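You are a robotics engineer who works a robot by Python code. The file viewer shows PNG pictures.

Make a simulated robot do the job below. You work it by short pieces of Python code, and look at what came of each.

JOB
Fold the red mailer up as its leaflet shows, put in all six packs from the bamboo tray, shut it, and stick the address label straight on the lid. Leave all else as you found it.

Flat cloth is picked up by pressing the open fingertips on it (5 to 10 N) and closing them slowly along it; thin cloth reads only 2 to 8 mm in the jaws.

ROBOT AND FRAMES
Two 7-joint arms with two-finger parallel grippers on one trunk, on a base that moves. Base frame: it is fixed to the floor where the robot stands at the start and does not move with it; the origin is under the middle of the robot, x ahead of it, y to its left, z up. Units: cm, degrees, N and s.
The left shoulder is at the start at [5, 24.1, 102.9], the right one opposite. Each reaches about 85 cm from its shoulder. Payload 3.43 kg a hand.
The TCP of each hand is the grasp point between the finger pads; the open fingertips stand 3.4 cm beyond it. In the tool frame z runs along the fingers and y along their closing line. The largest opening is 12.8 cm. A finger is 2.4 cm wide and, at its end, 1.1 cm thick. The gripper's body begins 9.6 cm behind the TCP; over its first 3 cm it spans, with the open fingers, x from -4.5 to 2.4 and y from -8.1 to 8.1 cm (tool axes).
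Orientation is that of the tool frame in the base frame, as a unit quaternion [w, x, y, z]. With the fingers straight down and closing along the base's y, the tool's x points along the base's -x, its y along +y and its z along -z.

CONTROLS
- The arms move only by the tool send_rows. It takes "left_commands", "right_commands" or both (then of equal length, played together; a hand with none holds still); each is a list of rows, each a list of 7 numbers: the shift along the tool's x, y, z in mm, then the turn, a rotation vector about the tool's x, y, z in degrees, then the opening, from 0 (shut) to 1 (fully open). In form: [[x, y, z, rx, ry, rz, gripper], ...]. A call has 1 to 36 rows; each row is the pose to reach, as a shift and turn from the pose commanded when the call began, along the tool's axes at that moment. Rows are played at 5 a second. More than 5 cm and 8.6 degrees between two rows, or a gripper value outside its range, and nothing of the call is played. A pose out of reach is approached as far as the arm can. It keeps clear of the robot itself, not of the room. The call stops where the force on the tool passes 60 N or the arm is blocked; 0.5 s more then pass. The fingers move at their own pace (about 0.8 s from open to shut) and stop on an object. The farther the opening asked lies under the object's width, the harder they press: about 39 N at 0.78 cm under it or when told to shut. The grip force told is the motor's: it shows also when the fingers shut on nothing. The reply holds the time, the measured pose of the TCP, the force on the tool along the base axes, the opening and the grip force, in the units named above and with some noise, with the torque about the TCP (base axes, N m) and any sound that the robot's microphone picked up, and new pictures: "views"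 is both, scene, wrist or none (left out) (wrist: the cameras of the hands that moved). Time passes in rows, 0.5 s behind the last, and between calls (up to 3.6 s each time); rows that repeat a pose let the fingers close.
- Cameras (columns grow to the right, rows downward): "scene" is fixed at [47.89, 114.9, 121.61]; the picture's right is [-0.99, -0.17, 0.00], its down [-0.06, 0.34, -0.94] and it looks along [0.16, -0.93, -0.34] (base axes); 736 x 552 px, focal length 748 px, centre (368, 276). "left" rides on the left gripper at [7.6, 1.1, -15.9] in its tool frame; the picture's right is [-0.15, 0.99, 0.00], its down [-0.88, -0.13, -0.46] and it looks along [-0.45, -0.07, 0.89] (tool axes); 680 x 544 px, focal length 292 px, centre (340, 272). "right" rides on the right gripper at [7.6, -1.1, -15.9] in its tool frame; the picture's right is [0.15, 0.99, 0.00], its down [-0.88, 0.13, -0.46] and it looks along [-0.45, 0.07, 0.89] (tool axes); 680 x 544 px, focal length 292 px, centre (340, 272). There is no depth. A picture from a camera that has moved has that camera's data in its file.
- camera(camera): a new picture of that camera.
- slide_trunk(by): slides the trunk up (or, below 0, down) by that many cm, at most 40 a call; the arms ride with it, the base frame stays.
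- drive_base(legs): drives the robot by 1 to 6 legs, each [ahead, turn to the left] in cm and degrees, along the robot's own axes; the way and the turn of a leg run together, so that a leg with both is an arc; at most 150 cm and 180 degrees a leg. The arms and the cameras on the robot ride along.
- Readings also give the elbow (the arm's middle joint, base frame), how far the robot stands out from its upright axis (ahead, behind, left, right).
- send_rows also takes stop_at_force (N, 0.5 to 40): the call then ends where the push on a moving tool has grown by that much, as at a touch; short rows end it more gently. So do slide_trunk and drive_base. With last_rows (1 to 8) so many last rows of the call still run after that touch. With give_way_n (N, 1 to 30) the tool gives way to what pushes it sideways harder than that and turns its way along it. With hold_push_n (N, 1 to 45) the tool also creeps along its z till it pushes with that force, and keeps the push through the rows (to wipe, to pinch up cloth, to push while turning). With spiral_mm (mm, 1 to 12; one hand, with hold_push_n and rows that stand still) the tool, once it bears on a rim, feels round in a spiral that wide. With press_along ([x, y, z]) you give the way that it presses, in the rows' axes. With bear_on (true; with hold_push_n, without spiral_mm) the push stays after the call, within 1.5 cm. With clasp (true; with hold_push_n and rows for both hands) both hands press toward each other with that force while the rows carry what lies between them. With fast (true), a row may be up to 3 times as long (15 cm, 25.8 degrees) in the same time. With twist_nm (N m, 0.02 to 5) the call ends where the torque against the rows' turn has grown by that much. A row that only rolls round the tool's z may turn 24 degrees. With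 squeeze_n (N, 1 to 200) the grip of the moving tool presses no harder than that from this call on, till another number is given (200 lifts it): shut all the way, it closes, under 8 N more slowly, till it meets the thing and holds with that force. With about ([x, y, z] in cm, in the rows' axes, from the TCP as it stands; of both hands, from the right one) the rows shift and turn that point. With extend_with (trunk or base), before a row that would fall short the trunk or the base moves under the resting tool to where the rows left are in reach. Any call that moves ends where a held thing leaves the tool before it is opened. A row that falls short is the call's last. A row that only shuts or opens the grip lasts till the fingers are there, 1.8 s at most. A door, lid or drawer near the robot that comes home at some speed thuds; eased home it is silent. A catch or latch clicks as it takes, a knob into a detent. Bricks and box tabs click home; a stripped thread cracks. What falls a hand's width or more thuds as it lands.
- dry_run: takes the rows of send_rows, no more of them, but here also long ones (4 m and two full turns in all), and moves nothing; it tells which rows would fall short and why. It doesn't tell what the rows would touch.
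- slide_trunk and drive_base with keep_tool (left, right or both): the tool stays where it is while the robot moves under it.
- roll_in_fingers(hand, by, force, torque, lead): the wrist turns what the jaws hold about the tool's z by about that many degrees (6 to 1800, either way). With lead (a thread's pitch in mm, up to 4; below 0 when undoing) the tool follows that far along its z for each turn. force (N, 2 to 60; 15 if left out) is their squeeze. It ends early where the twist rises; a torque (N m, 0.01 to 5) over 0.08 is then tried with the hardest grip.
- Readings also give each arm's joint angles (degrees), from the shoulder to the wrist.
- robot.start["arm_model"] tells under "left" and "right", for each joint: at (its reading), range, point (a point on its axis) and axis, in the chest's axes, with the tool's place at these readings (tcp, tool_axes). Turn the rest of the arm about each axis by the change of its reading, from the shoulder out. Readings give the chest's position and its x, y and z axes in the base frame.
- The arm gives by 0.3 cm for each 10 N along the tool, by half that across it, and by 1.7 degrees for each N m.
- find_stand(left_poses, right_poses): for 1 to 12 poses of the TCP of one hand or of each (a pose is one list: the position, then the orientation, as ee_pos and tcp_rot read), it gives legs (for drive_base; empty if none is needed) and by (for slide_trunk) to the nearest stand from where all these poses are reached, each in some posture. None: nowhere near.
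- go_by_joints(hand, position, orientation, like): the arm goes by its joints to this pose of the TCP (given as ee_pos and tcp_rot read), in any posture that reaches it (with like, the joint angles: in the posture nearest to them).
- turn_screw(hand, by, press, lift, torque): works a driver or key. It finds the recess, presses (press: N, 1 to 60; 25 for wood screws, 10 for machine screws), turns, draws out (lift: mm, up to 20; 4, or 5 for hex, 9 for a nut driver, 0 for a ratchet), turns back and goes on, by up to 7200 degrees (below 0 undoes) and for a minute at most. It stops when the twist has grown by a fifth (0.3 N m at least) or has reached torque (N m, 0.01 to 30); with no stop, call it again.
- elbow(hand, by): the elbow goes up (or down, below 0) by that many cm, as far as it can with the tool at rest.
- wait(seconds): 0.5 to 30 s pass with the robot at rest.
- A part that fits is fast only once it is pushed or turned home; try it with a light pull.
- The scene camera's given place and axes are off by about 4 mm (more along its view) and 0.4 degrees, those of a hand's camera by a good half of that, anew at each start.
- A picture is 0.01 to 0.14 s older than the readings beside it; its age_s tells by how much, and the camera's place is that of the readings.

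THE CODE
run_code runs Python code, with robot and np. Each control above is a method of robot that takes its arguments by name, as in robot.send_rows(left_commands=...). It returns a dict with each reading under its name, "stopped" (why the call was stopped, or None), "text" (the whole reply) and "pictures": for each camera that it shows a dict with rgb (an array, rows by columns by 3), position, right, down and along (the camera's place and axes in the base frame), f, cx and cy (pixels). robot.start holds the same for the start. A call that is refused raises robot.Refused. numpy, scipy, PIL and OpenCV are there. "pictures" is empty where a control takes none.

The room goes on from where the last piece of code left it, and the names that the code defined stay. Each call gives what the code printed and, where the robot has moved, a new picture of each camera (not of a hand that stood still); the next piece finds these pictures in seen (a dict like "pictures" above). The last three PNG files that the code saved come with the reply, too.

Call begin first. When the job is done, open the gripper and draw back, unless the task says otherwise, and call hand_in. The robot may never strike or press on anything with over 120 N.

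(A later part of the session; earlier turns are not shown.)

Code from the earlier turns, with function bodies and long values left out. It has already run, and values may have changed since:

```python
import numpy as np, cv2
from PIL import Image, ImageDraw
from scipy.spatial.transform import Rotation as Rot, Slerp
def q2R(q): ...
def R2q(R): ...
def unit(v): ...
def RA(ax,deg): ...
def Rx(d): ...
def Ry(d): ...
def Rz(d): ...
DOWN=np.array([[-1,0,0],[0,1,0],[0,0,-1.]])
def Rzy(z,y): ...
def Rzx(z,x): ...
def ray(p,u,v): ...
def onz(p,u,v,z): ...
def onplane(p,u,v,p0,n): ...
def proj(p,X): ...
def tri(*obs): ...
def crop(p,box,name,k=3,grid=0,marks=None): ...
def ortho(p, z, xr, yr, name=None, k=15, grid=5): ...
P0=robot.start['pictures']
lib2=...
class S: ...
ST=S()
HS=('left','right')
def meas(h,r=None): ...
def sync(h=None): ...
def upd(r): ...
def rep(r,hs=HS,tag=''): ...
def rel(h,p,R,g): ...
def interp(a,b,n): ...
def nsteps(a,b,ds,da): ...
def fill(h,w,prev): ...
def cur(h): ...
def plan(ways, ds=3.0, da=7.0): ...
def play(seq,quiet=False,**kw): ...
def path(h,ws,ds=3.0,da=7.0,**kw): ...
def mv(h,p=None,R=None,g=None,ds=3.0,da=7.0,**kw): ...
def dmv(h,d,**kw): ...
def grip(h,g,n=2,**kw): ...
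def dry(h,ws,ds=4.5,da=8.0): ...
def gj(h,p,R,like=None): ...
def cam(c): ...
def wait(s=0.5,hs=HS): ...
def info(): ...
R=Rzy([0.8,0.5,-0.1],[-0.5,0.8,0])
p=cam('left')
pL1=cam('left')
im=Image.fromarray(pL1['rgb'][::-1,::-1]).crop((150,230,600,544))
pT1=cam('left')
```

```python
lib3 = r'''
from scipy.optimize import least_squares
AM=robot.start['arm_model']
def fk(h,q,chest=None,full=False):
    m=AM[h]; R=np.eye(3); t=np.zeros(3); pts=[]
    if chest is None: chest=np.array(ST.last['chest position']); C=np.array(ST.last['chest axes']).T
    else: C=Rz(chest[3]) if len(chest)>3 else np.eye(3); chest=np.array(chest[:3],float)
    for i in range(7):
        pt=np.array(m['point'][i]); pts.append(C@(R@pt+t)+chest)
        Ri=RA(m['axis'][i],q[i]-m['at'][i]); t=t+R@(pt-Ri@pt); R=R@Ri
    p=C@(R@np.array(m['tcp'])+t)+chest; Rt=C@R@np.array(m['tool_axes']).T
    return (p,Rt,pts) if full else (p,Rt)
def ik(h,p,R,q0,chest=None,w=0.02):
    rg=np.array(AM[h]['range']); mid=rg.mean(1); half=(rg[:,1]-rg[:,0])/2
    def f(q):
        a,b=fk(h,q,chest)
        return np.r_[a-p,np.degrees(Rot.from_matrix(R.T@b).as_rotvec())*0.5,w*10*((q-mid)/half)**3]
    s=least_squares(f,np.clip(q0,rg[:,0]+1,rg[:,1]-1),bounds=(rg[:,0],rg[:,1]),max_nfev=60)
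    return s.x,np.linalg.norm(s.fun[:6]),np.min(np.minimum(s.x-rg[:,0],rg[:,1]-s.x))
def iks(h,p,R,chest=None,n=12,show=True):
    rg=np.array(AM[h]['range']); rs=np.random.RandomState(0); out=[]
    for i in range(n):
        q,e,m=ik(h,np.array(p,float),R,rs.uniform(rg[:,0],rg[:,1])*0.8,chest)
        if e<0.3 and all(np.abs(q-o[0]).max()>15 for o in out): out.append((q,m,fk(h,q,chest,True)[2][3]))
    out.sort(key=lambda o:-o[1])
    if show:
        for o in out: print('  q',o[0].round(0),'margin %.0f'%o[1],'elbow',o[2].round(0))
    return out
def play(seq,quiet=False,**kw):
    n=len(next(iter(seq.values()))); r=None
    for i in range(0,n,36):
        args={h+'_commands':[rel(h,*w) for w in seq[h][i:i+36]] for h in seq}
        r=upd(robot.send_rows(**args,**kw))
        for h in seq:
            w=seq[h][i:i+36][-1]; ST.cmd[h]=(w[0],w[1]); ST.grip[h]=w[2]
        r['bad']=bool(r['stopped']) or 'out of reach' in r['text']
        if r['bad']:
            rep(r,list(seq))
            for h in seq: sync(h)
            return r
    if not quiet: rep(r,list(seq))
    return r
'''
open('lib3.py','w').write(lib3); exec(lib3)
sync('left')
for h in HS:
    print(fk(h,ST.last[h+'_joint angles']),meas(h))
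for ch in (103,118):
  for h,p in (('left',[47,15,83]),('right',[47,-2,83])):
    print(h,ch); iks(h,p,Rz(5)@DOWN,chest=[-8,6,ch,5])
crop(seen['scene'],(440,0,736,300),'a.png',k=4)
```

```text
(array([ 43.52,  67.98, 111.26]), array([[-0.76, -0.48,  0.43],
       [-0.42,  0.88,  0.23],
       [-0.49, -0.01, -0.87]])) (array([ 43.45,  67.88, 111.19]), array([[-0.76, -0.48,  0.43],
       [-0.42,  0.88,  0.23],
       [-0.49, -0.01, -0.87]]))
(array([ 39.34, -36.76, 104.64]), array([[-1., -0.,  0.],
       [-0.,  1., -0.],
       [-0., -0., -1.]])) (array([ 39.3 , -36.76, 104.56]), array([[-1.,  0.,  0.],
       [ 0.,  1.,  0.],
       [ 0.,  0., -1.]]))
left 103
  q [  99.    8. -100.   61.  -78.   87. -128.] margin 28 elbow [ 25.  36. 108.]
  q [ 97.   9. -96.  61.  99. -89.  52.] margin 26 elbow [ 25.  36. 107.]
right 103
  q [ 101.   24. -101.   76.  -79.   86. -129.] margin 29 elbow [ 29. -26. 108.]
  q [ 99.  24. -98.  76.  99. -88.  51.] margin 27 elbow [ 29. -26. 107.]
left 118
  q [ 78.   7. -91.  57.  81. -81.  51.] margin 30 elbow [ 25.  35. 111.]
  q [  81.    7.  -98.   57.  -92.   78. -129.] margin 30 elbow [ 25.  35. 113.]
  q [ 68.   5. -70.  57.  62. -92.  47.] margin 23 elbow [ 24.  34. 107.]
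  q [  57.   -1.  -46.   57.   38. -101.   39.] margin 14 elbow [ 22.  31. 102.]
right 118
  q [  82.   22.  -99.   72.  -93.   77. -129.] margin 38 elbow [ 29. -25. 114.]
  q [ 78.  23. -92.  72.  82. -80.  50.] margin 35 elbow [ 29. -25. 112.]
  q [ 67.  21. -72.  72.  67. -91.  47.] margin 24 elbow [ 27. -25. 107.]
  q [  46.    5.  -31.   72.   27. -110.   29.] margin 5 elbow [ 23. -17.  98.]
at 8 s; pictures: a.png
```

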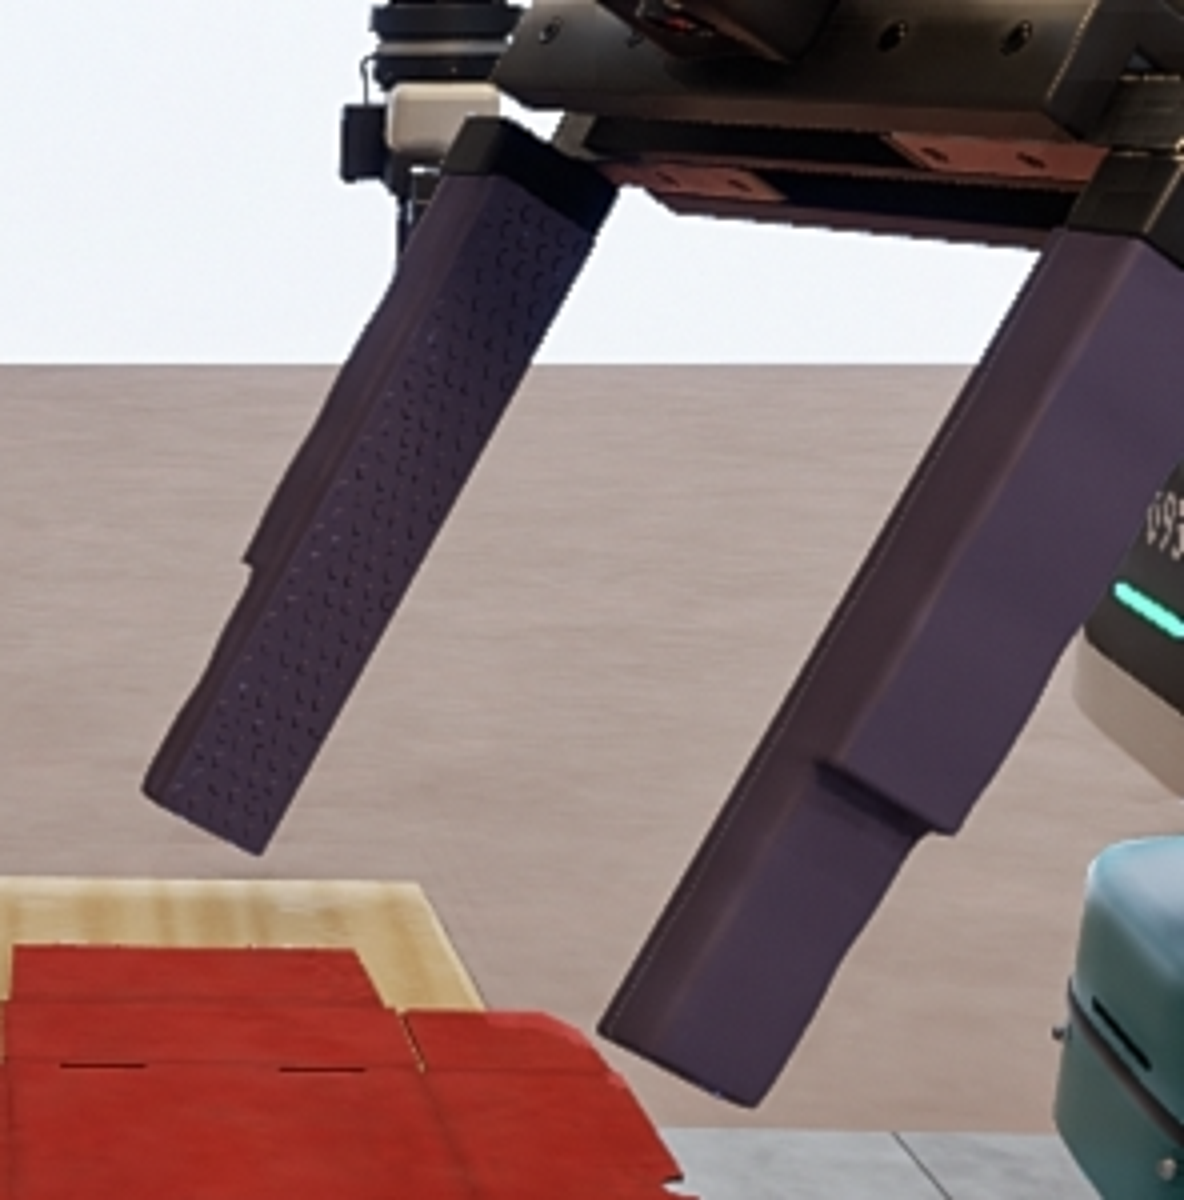

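```python
r=path('left',[([42,30,110],DOWN)])
r=upd(robot.slide_trunk(by=10)); sync()
r=upd(robot.drive_base(legs=[[-6,5.3]])); sync(); rep(r); info()
D5=Rz(5.3)@DOWN
for h,p in (('left',[47,25,103]),('right',[50,-12,103])):
    print(h); iks(h,p,D5)
```

```text
L pos [ 41.87  29.94 110.01] err [-0.13 -0.06  0.01] rot 0.4 F [0.4 0.5 0.8] w 12.79 g 0.0
   !! None | left joints allow a turn about the tool's z of: [30.0, -330.0]
 L pos [ 32.95  33.16 120.1 ] err [0. 0. 0.] rot 0.0 F [-0.9 -0.4 -0.1] w 12.79 g 0.1
 R pos [ 36.28 -33.48 114.63] err [0. 0. 0.] rot 0.0 F [-0.5  0.9  0.4] w 12.83 g 0.0
clock 14.1
left_joint angles [145.4, 45.2, -114.0, 82.9, -54.8, 111.9, -143.5]
left_elbow [8.51, 46.01, 131.17]
right_joint angles [-12.9, 131.1, 30.1, 94.0, -48.9, 97.4, -157.3]
right_elbow [9.48, -45.89, 133.12]
trunk travel left (down, up) [-30.0, 10.1]
robot x, y, heading [-5.68, 0.17, 5.1]
chest position [-6.01, -0.27, 112.82]
stands out [46.5, 28.0, 51.9, 54.1]
left
  q [ 113.   30. -103.   71.  -71.   95. -140.] margin 20 elbow [ 21.  40. 123.]
  q [ 112.   30. -101.   71.  108.  -96.   40.] margin 19 elbow [ 21.  40. 123.]
right
  q [ 113.   26. -103.   70.  -70.   94. -137.] margin 21 elbow [ 29. -33. 124.]
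  q [ 111.   26. -101.   70.  108.  -96.   43.] margin 19 elbow [ 29. -33. 123.]
at 14 s; pictures: scene, right, left
```

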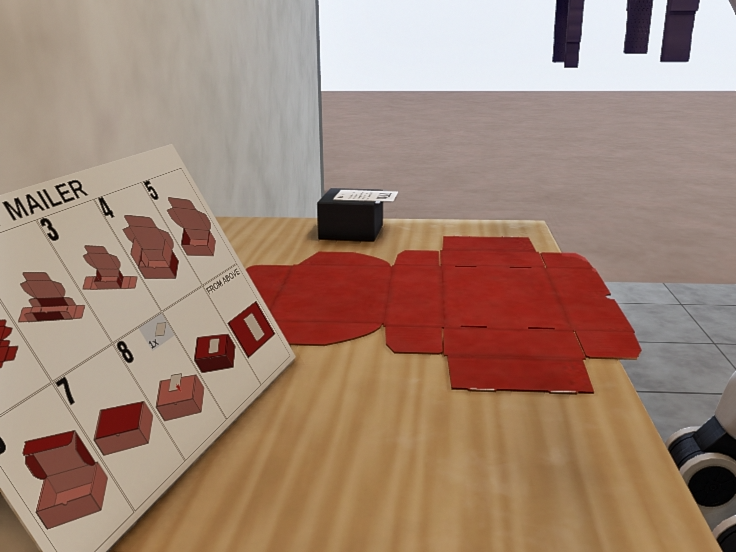

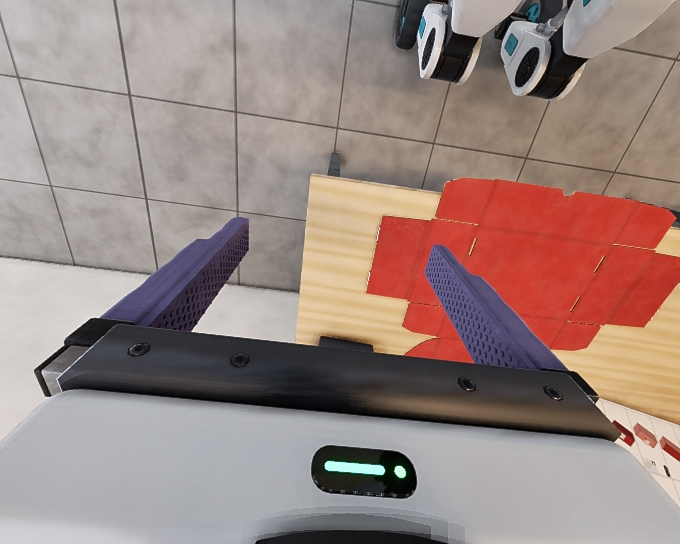

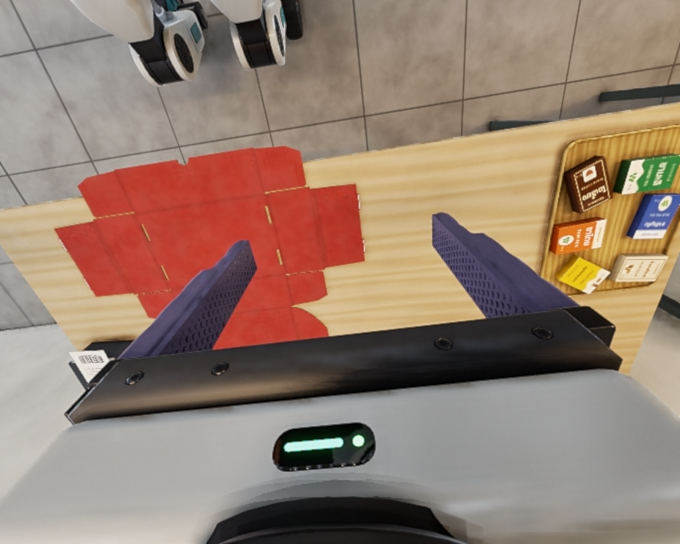

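```python
try: gj('right',[45,-25,108],D5,like=[111,26,-101,70,108,-96,43])
except robot.Refused as e: print(e)
try: gj('left',[40,35,108],D5,like=[111,26,-101,70,108,-96,43])
except robot.Refused as e: print(e)
```

```text
R pos [ 44.91 -25.07 108.02] err [-0.09 -0.07  0.02] rot 0.0 F [0.4 0.  1. ] w 12.83 g 0.2
   joints [129.0, 45.3, -113.9, 84.6, 115.9, -97.7, 35.2] elbow [21.16, -42.82, 126.66]
 L pos [ 40.05  34.95 107.99] err [ 0.05 -0.05 -0.01] rot 0.4 F [ 0.5  0.1 -0.6] w 12.79 g 0.0
   joints [116.4, 48.6, -95.2, 82.6, 105.9, -106.9, 35.9] elbow [14.52, 47.8, 122.48]
at 26 s; pictures: scene, right, left
```

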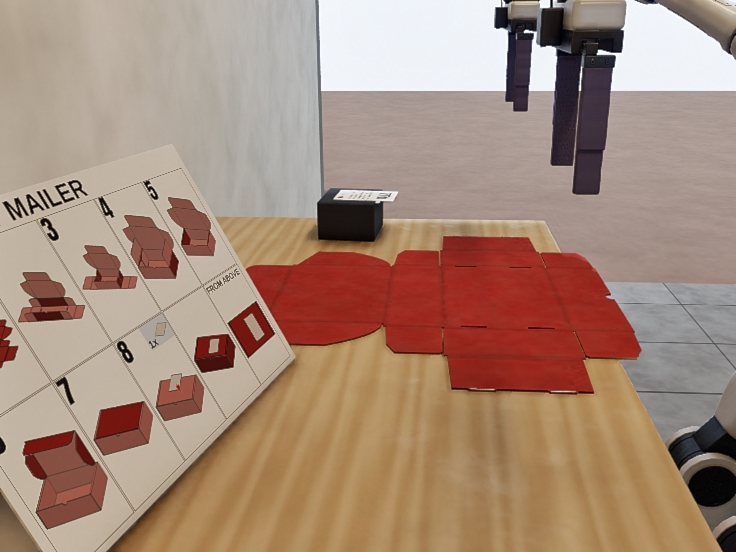

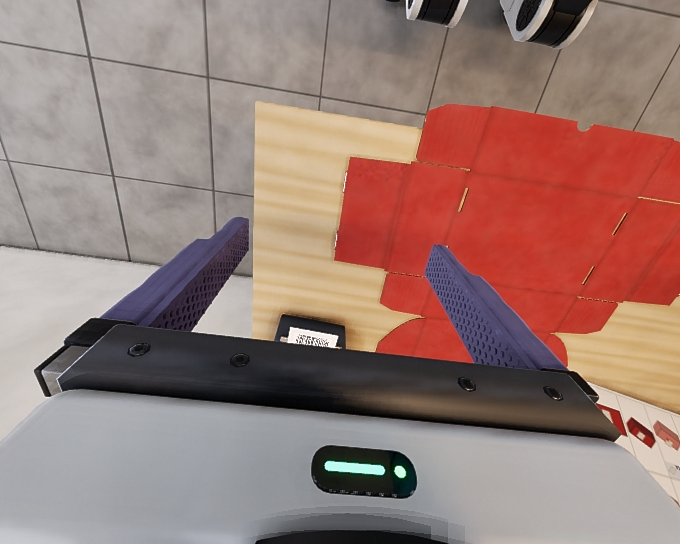

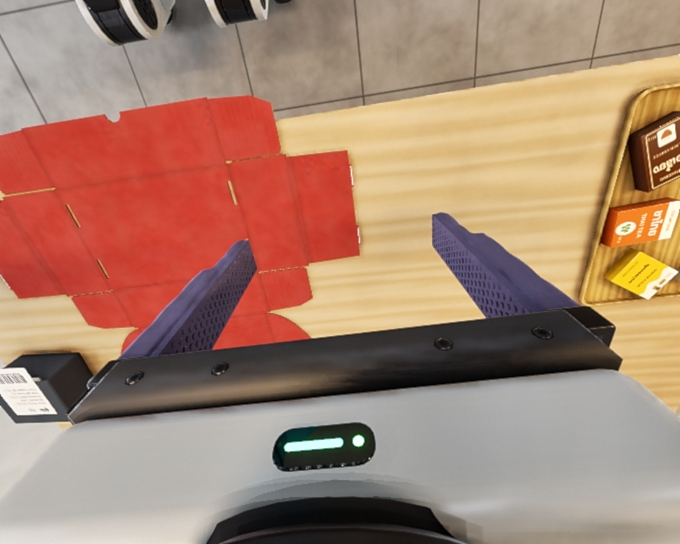

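```python
pics=[]
mv('right',[52,6,95],D5); pics.append(cam('right'))
mv('right',[66,8,94],Rz(5.3)@Ry(-20)@DOWN); pics.append(cam('right'))
mv('right',[52,-13,90],D5); pics.append(cam('right'))
mv('right',[48,-30,87],D5,g=0)
grip('right',0,3)
r=dmv('right',[0,0,-6],ds=0.25,stop_at_force=3)
wait(0.5,['right'])
dmv('right',[0,0,3])
ortho(pics[0],79.7,(27,70),(-27,40),'a.png',k=20)
ortho(pics[1],79.7,(50,95),(-27,40),'b.png',k=20)
ortho(pics[2],79.7,(35,62),(-30,5),'c.png',k=35)
```

```text
R pos [51.9   6.09 94.99] err [-0.1   0.09 -0.01] rot 0.1 F [0.3 0.1 0.7] w 12.83 g 0.0
   !! None | right joints allow a turn about the tool's z of: [130.0, -210.0]
 R pos [56.17  6.54 94.76] err [-9.83 -1.46  0.76] rot 14.3 F [ 0.  -0.1  0.4] w 12.83 g 0.1
   !! None | right hand out of reach, approached as far as the arm can: row 2 (row 2: the arm would meet the robot's body; short by 1.4 cm and 2.0 degrees) / right joints allow a turn about the tool's z of: [0.0, -200.0]
 R pos [ 51.82 -13.08  90.02] err [-0.18 -0.08  0.02] rot 0.6 F [ 0.   0.1 -0.1] w 12.83 g 0.0
   !! None | right joints allow a turn about the tool's z of: [140.0, -210.0]
 R pos [ 47.86 -29.95  87.  ] err [-0.14  0.05  0.  ] rot 0.1 F [0.8 0.1 0.3] w 0.0 g 28.3
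   !! None | right joints allow a turn about the tool's z of: [140.0, -200.0]
 R pos [ 47.87 -29.92  86.98] err [-0.13  0.08 -0.02] rot 0.1 F [ 0.2  0.1 -0.2] w 0.0 g 28.3
   !! None | right joints allow a turn about the tool's z of: [140.0, -200.0]
 R pos [ 48.05 -30.04  83.34] err [ 0.05 -0.04  2.34] rot 0.2 F [ 0.8 -0.2 -0.3] w 0.0 g 27.9
   !! stopped in row 16 (right hand): the force on the tool changed by as much as was asked; the commanded pose now lies on the row's line, as far along as the tool got | right joints allow a turn about the tool's z of: [140.0, -200.0] / stopped in row 16 (right hand): the force on the tool changed by as much as was asked; the commanded pose now lies on the row's line, as far along as the tool got
 R pos [ 48.05 -30.05  83.34] err [ 0.   -0.01  0.  ] rot 0.1 F [-0.7 -0.1  0.7] w 0.0 g 27.6
 R pos [ 47.91 -30.04  86.41] err [-0.14  0.    0.07] rot 0.1 F [-0.5  0.   0.2] w 0.0 g 28.0
   !! None | right joints allow a turn about the tool's z of: [140.0, -200.0]
at 40 s; pictures: scene, right, a.png, b.png, c.png
```

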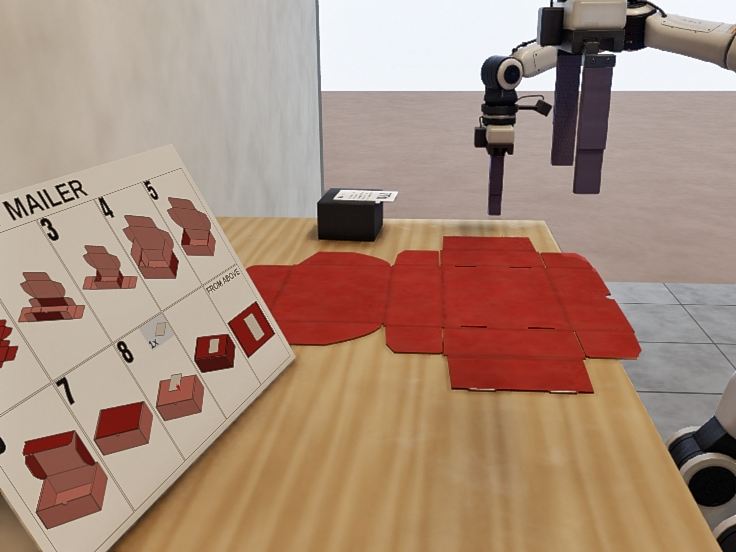

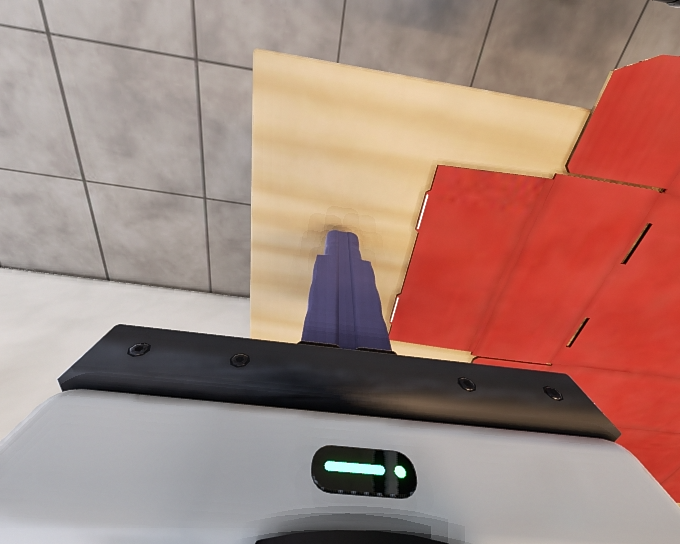

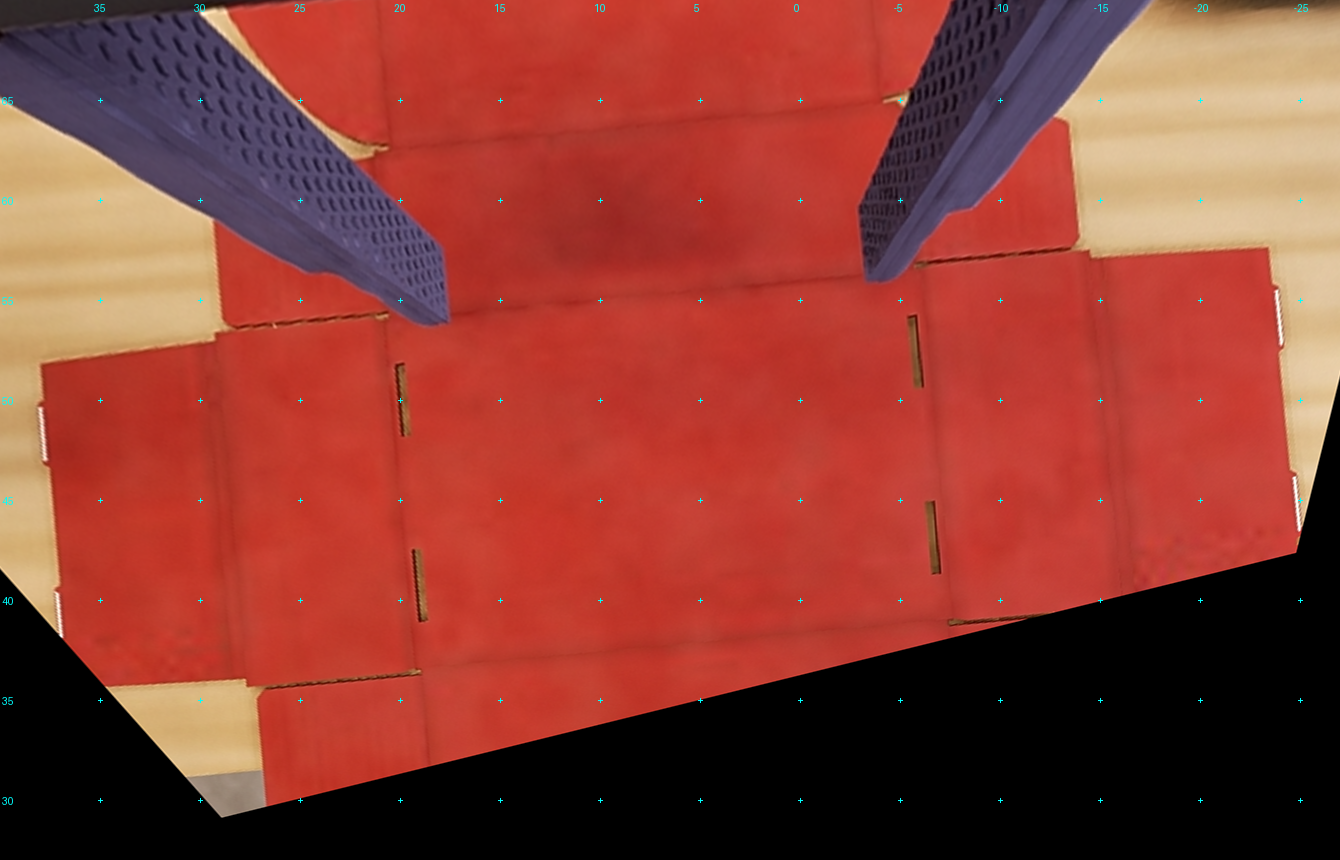

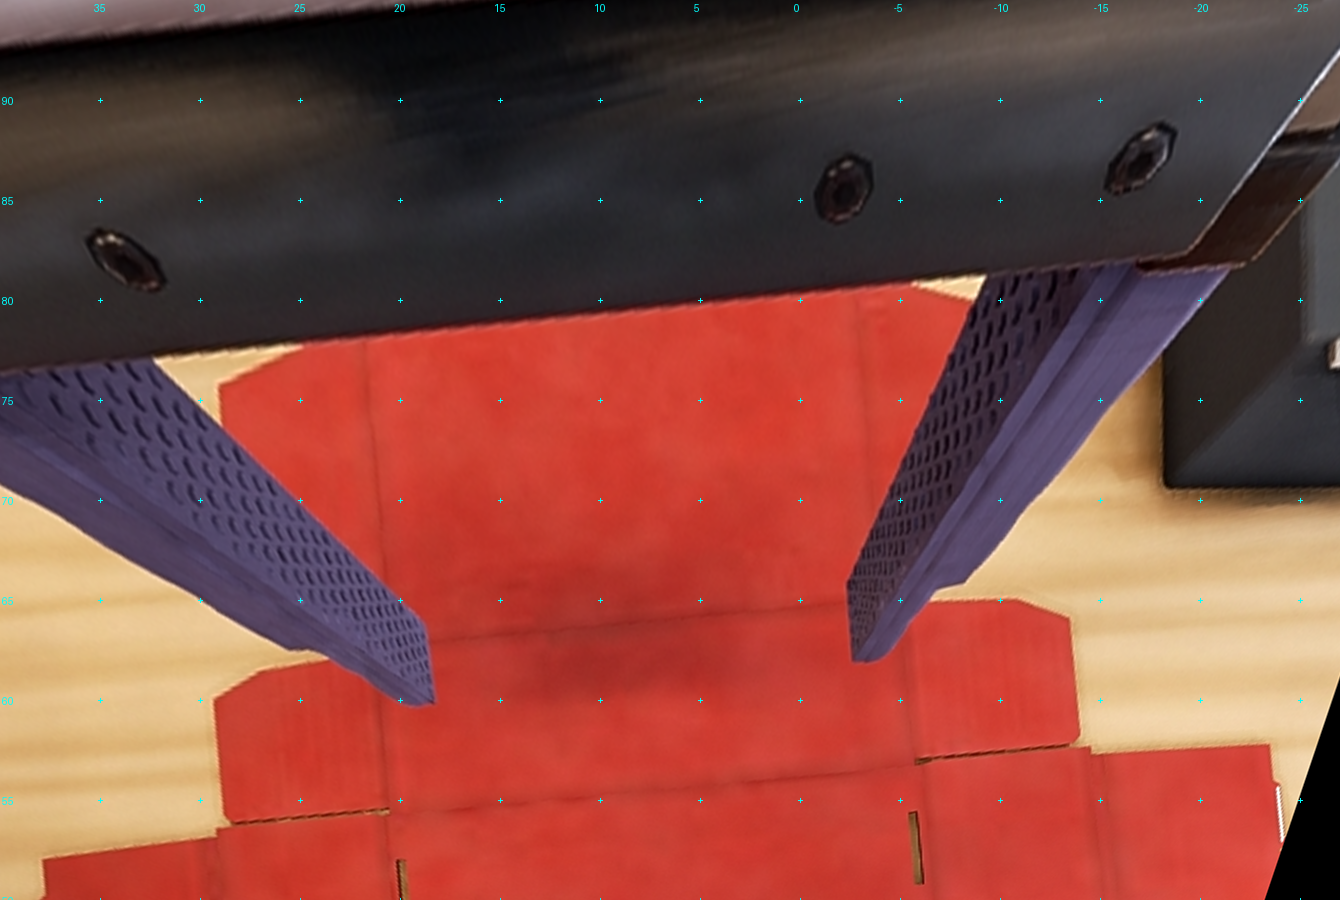

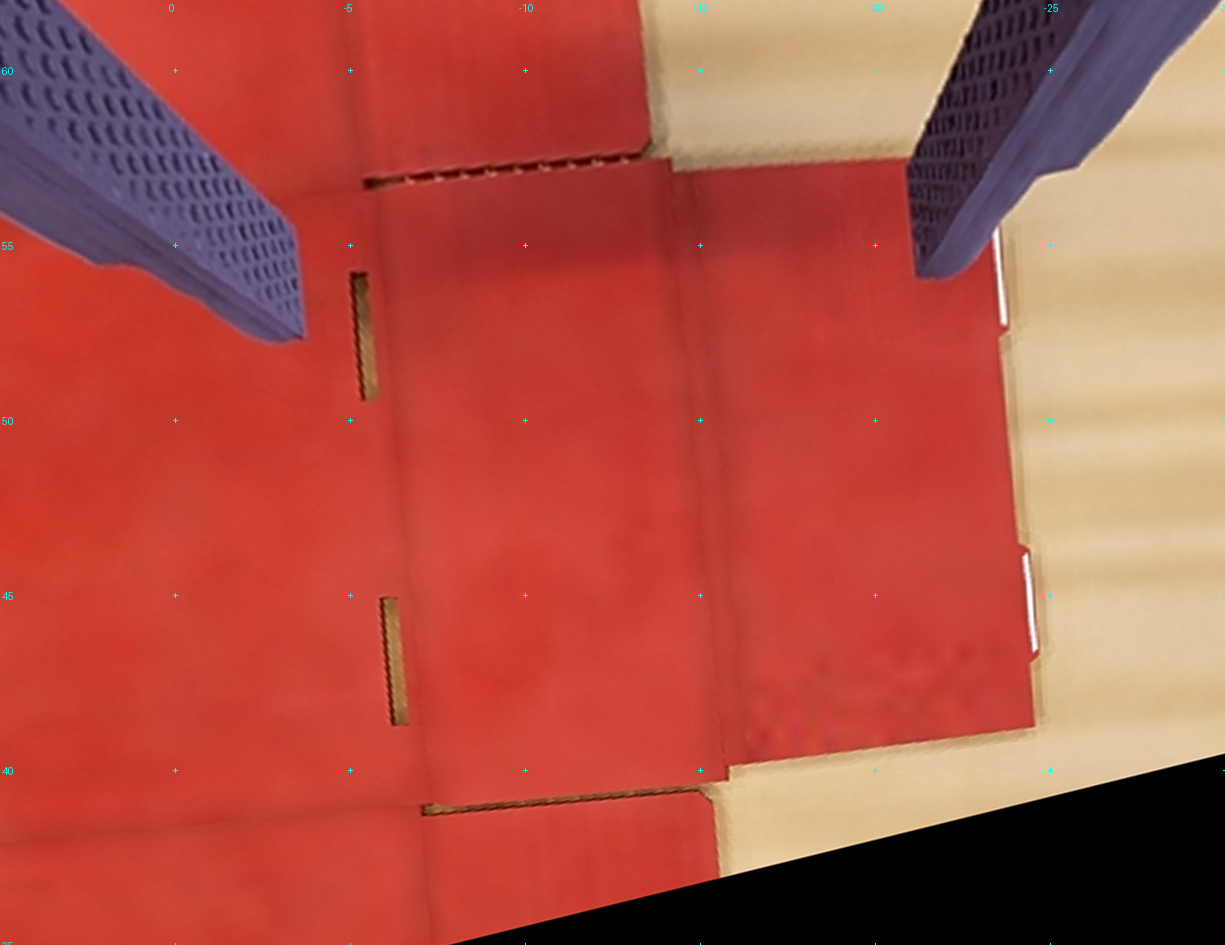

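```python
lib4 = r'''
ZT=79.95
BX=S(); BX.o=np.array([46.4,6.5,ZT]); BX.yaw=5.3
def W(u,v,w=0): return BX.o+Rz(BX.yaw)@np.array([u,v,w],float)
def Wd(*d): return Rz(BX.yaw)@np.array(d,float)
def B(p): return Rz(BX.yaw).T@(np.array(p,float)-BX.o)
def bcam(p):
    q=dict(p); R=Rz(BX.yaw).T; q['position']=B(p['position'])
    for k in ('right','down','along'): q[k]=R@p[k]
    return q
def rep(r,hs=HS,tag=''):
    for h in hs:
        if h+'_ee_pos' not in r: continue
        p,R=meas(h,r); pc,Rc=ST.cmd[h]
        print(tag,h[0].upper(),'tip',B(p+3.4*R[:,2]),'err',p-pc,'rot %.1f'%np.degrees(Rot.from_matrix(Rc.T@R).magnitude()),'F',Rz(BX.yaw).T@np.array(r[h+'_force']),'w',r[h+'_width'],'g',r[h+'_finger_force'])
    ex=[l for l in r['text'].split('\n') if l and 'joints allow' not in l and not any(l.startswith(x) for x in ('clock','left_','right_','trunk travel','robot x','stands out','chest'))]
    if r.get('stopped') or ex: print('   !!',' / '.join(ex)[:400] or r.get('stopped'))
'''
open('lib4.py','w').write(lib4); exec(lib4)
ortho(bcam(pics[0]),0.2,(-20,22),(-33,33),'a.png',k=20)
ortho(bcam(P0['scene']),0.2,(-20,46),(-33,33),'b.png',k=18)
ortho(bcam(pics[1]),0.2,(5,40),(-33,33),'c.png',k=20)
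```

```text
at 40 s; pictures: a.png, b.png, c.png
```

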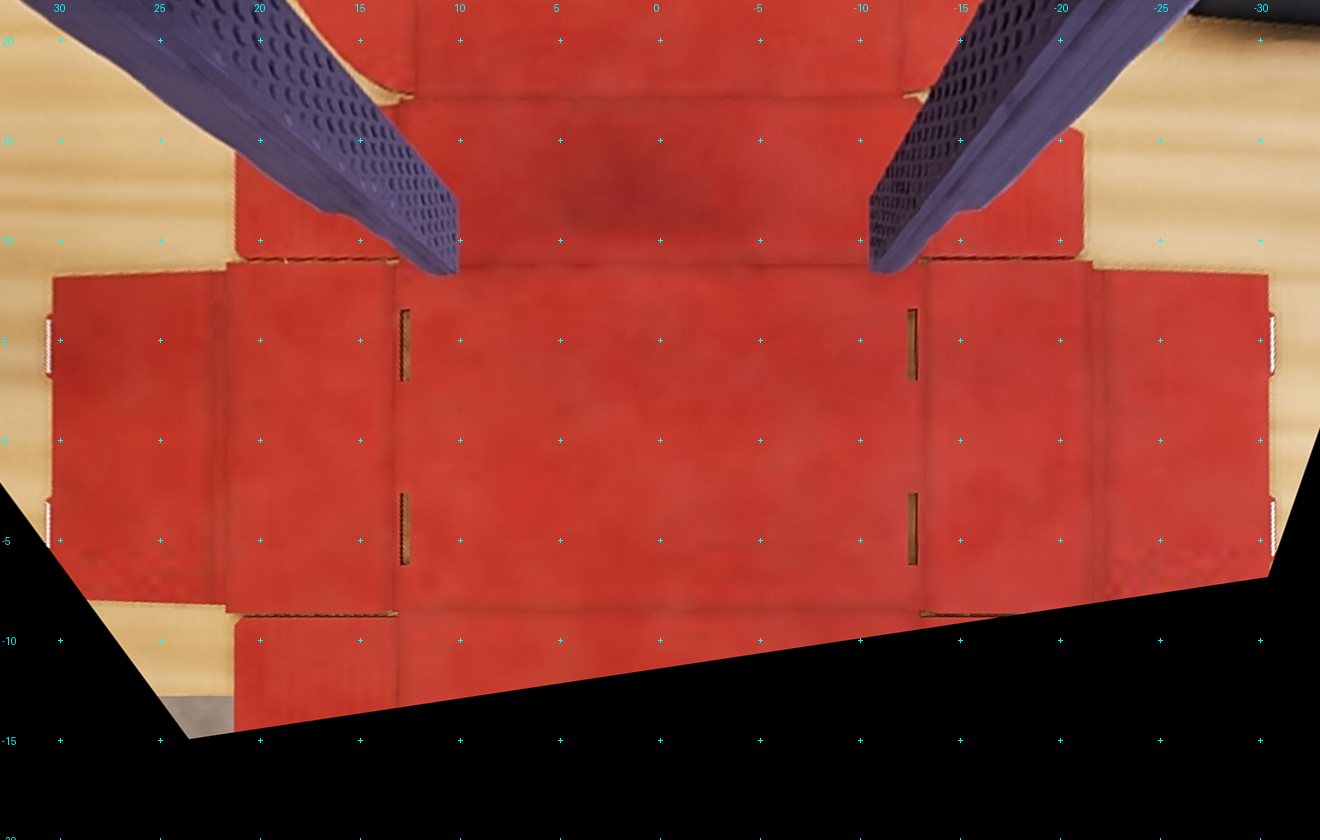

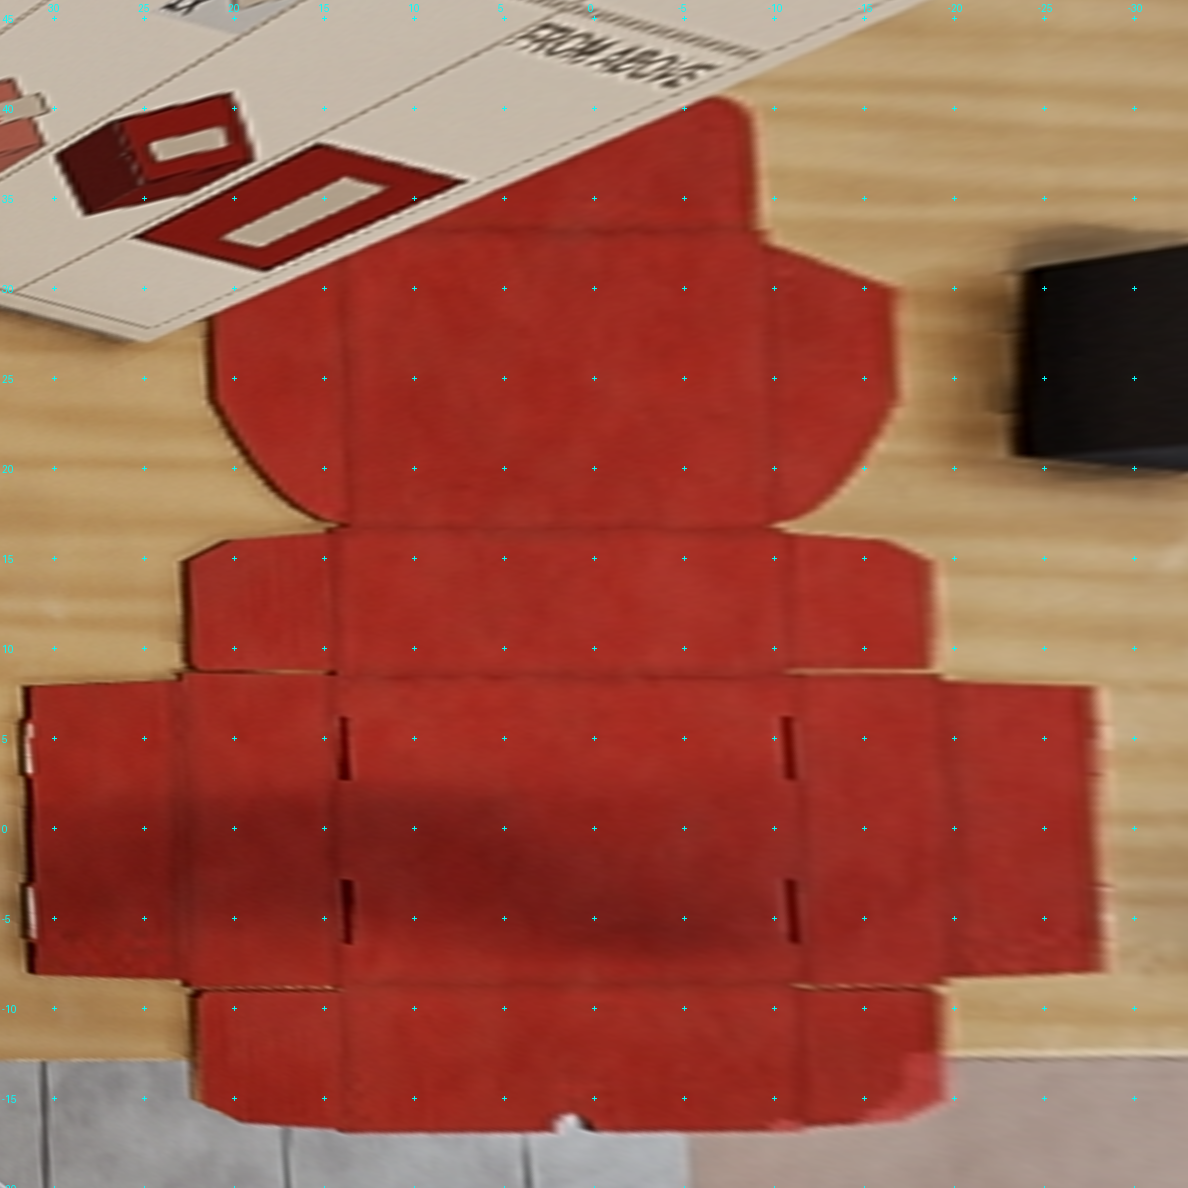

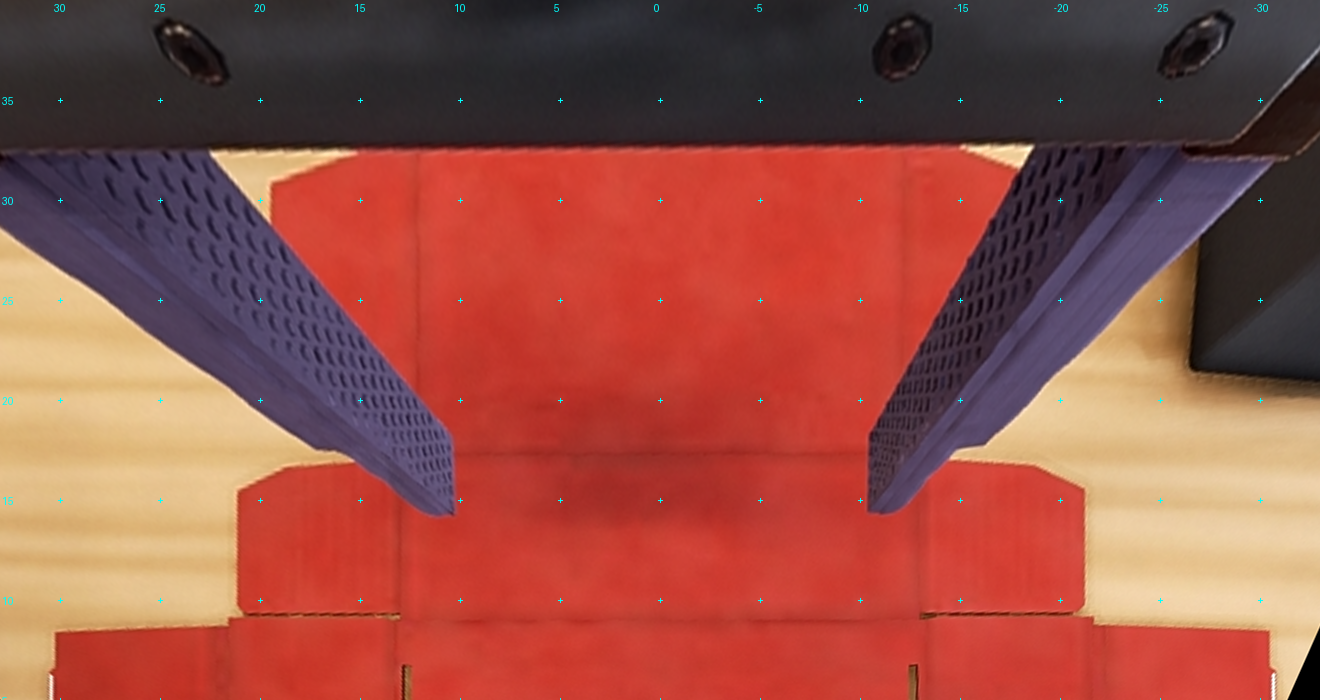

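```python
BX.o=W(0.1,0,0)
lib5 = r'''
HU=8.65; HV=13.3; TH=0.15
def hinge(p,ax,deg):
    R=RA(ax,deg); p=np.array(p,float); T=np.eye(4); T[:3,:3]=R; T[:3,3]=p-R@p; return T
def ap(T,pts): pts=np.array(pts,float); return pts@T[:3,:3].T+T[:3,3]
def model(a):
    g=lambda k:a.get(k,0); out={}; z=TH
    def poly(T,xy): return ap(T,[(x,y,z) for x,y in xy])
    I=np.eye(4)
    out['base']=poly(I,[(-HU,-HV),(HU,-HV),(HU,HV),(-HU,HV)])
    Tf=hinge([-HU,0,z],[0,1,0],g('f')); Tb=hinge([HU,0,z],[0,-1,0],g('b'))
    out['f']=poly(Tf,[(-HU,-13.05),(-16.95,-13.05),(-16.95,-1.2),(-15.9,0),(-16.95,1.2),(-16.95,13.05),(-HU,13.05)])
    out['b']=poly(Tb,[(HU,-13.05),(17.1,-13.05),(17.1,13.05),(HU,13.05)])
    Tl=Tb@hinge([17.1,0,z],[0,-1,0],g('lid'))
    out['lid']=poly(Tl,[(17.1,-12.2),(33.9,-12.2),(33.9,12.2),(17.1,12.2)])
    out['t']=poly(Tl@hinge([33.9,0,z],[0,-1,0],g('t')),[(33.9,-11.8),(39.8,-11.3),(41,-10.6),(41.4,-9.3),(41.4,9.3),(41,10.6),(39.8,11.3),(33.9,11.8)])
    for s,n in ((1,'L'),(-1,'R')):
        m=lambda xy:[(x,s*y) for x,y in xy]
        out['ef'+n]=poly(Tf@hinge([0,s*13.05,z],[s,0,0],g('ef'+n)),m([(-8.95,13.05),(-8.95,21.2),(-15.3,21.2),(-16.5,18.7),(-16.7,13.05)]))
        out['eb'+n]=poly(Tb@hinge([0,s*13.05,z],[s,0,0],g('eb'+n)),m([(8.95,13.05),(8.95,21.2),(15.3,21.2),(16.5,18.7),(16.7,13.05)]))
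        Ts=hinge([0,s*HV,z],[s,0,0],g('s'+n)); Tr=Ts@hinge([0,s*21.6,z],[s,0,0],g('r'+n)/2); Ti=Tr@hinge([0,s*22.3,z],[s,0,0],g('r'+n)/2)
        out['s'+n]=poly(Ts,m([(-8.75,HV),(-8.75,21.6),(8.75,21.6),(8.75,HV)]))
        out['i'+n]=poly(Ti,m([(-8.35,22.3),(-8.1,30.4),(8.1,30.4),(8.35,22.3)]))
        out['d'+n]=poly(Tl@hinge([0,s*12.2,z],[s,0,0],g('d'+n)),m([(17.25,12.2),(17.4,13.6),(18.6,15.6),(21,17.7),(24.3,19.4),(30.6,19.4),(33.3,12.2)]))
    return out
ANG={}
def fixs(p):
    if abs(p['f']-748.5)>5 or 'fixed' in p: return p
    q=dict(p); q.update(SC); q['fixed']=1; return q
def over(p,name,box=None,k=2,a=None,only=None,marks=None):
    p=fixs(p); q=bcam(p); H,Wd_=p['rgb'].shape[:2]; box=box or (0,0,Wd_,H)
    im=Image.fromarray(p['rgb']).crop(box); im=im.resize((int(im.width*k),int(im.height*k)),Image.BICUBIC); d=ImageDraw.Draw(im)
    for n,P in model(ANG if a is None else a).items():
        if only is not None and n not in only: continue
        if (((P-q['position'])@q['along'])<1).any(): continue
        uv=(proj(q,P)-box[:2])*k; d.line([tuple(x) for x in uv]+[tuple(uv[0])],fill=(0,255,255),width=1)
    for X in (marks or []):
        u,v=(proj(q,X)-box[:2])*k; d.line([(u-5,v),(u+5,v)],fill=(0,255,0)); d.line([(u,v-5),(u,v+5)],fill=(0,255,0))
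    im.save(name)
'''
open('lib5.py','w').write(lib5); exec(lib5)
ps=P0['scene']
# pixel points read from the 3x crop (origin 230,170)
pp=[((640,199),(8.1,-30.4)),((897,202),(-8.1,-30.4)),((665,654),(8.1,30.4)),((1091,666),(-8.1,30.4)),((1139,381),(-16.5,0)),((458,463),(17.1,12.6)),((485,289),(17.1,-12.6)),((706,288),(4.6,-12.7)),((871,291),(-4.55,-12.7)),((731,469),(4.6,12.7)),((934,474),(-4.55,12.7))]
X=np.array([W(u,v,.15) for _,(u,v) in pp]); U=np.array([(230+a/3,170+b/3) for (a,b),_ in pp])
def mk(x):
    R=Rot.from_rotvec(np.radians(x[3:])).as_matrix(); q=dict(ps); q['position']=ps['position']+x[:3]
    for k in ('right','down','along'): q[k]=R@ps[k]
    return q
s=least_squares(lambda x:np.r_[(proj(mk(x),X)-U).ravel()/0.7,x[:3]/0.5,x[3:]/0.4],np.zeros(6)); print(s.x,s.fun[:-6]*0.7)
SC={k:mk(s.x)[k] for k in ('position','right','down','along')}
over(ps,'a.png',(230,170,660,410),3); over(pics[0],'b.png',(0,0,680,340),2)
def TR(z,x): return Rz(BX.yaw)@Rzx(z,x)
def TP(tip,R): return W(*tip)-3.4*R[:,2]
def dirv(yaw,pitch): return np.array([np.cos(np.radians(yaw))*np.cos(np.radians(pitch)),np.sin(np.radians(yaw))*np.cos(np.radians(pitch)),-np.sin(np.radians(pitch))])
for x in ([0,0,-1],[0,0,1]):
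    R=TR(dirv(25,25),x); print(x); iks('right',TP([-19,-5,-4],R),R); print(); iks('right',TP([-4,-5,5],R),R)
```

```text
[-0.09  0.17  0.07 -0.23 -0.48  0.05] [-0.14 -0.31 -0.25  0.01 -0.36 -0.36  0.47  0.05  0.01 -0.47  0.22 -0.02  0.1  -1.01  0.24  0.5  -0.05  0.51 -0.07  0.51 -0.22  0.51]
[0, 0, -1]
  q [-40.  13. -33. 132. -27. -28.  16.] margin 12 elbow [-17. -31.  88.]
  q [ -8.  38. -66. 132. -48. -54.  64.] margin 12 elbow [ -0. -42.  87.]
  q [ 11.  42. -86. 132. -48. -65.  76.] margin 12 elbow [  7. -43.  89.]

  q [ 26.  36. -61. 130.  -8. -62.  54.] margin 14 elbow [ 15. -40.  90.]
  q [ 11.  27. -46. 130.  -7. -60.  36.] margin 14 elbow [  9. -36.  85.]
[0, 0, 1]
  q [  -3.   40.  -72.  132.  -48.  -57. -112.] margin 12 elbow [  2. -42.  88.]
  q [ -5.  39. -69. 132. 132.  55.  66.] margin 12 elbow [  1. -42.  87.]
  q [ -52.  -13.  -19.  132. -158.   27.  -51.] margin 6 elbow [-22. -18.  93.]

  q [  46.   41.  -83.  130.  -10.  -65. -107.] margin 14 elbow [ 21. -41.  96.]
  q [-12. -11. -19. 130.   2. -58. 163.] margin 9 elbow [ -4. -18.  83.]
at 40 s; pictures: a.png, b.png
```

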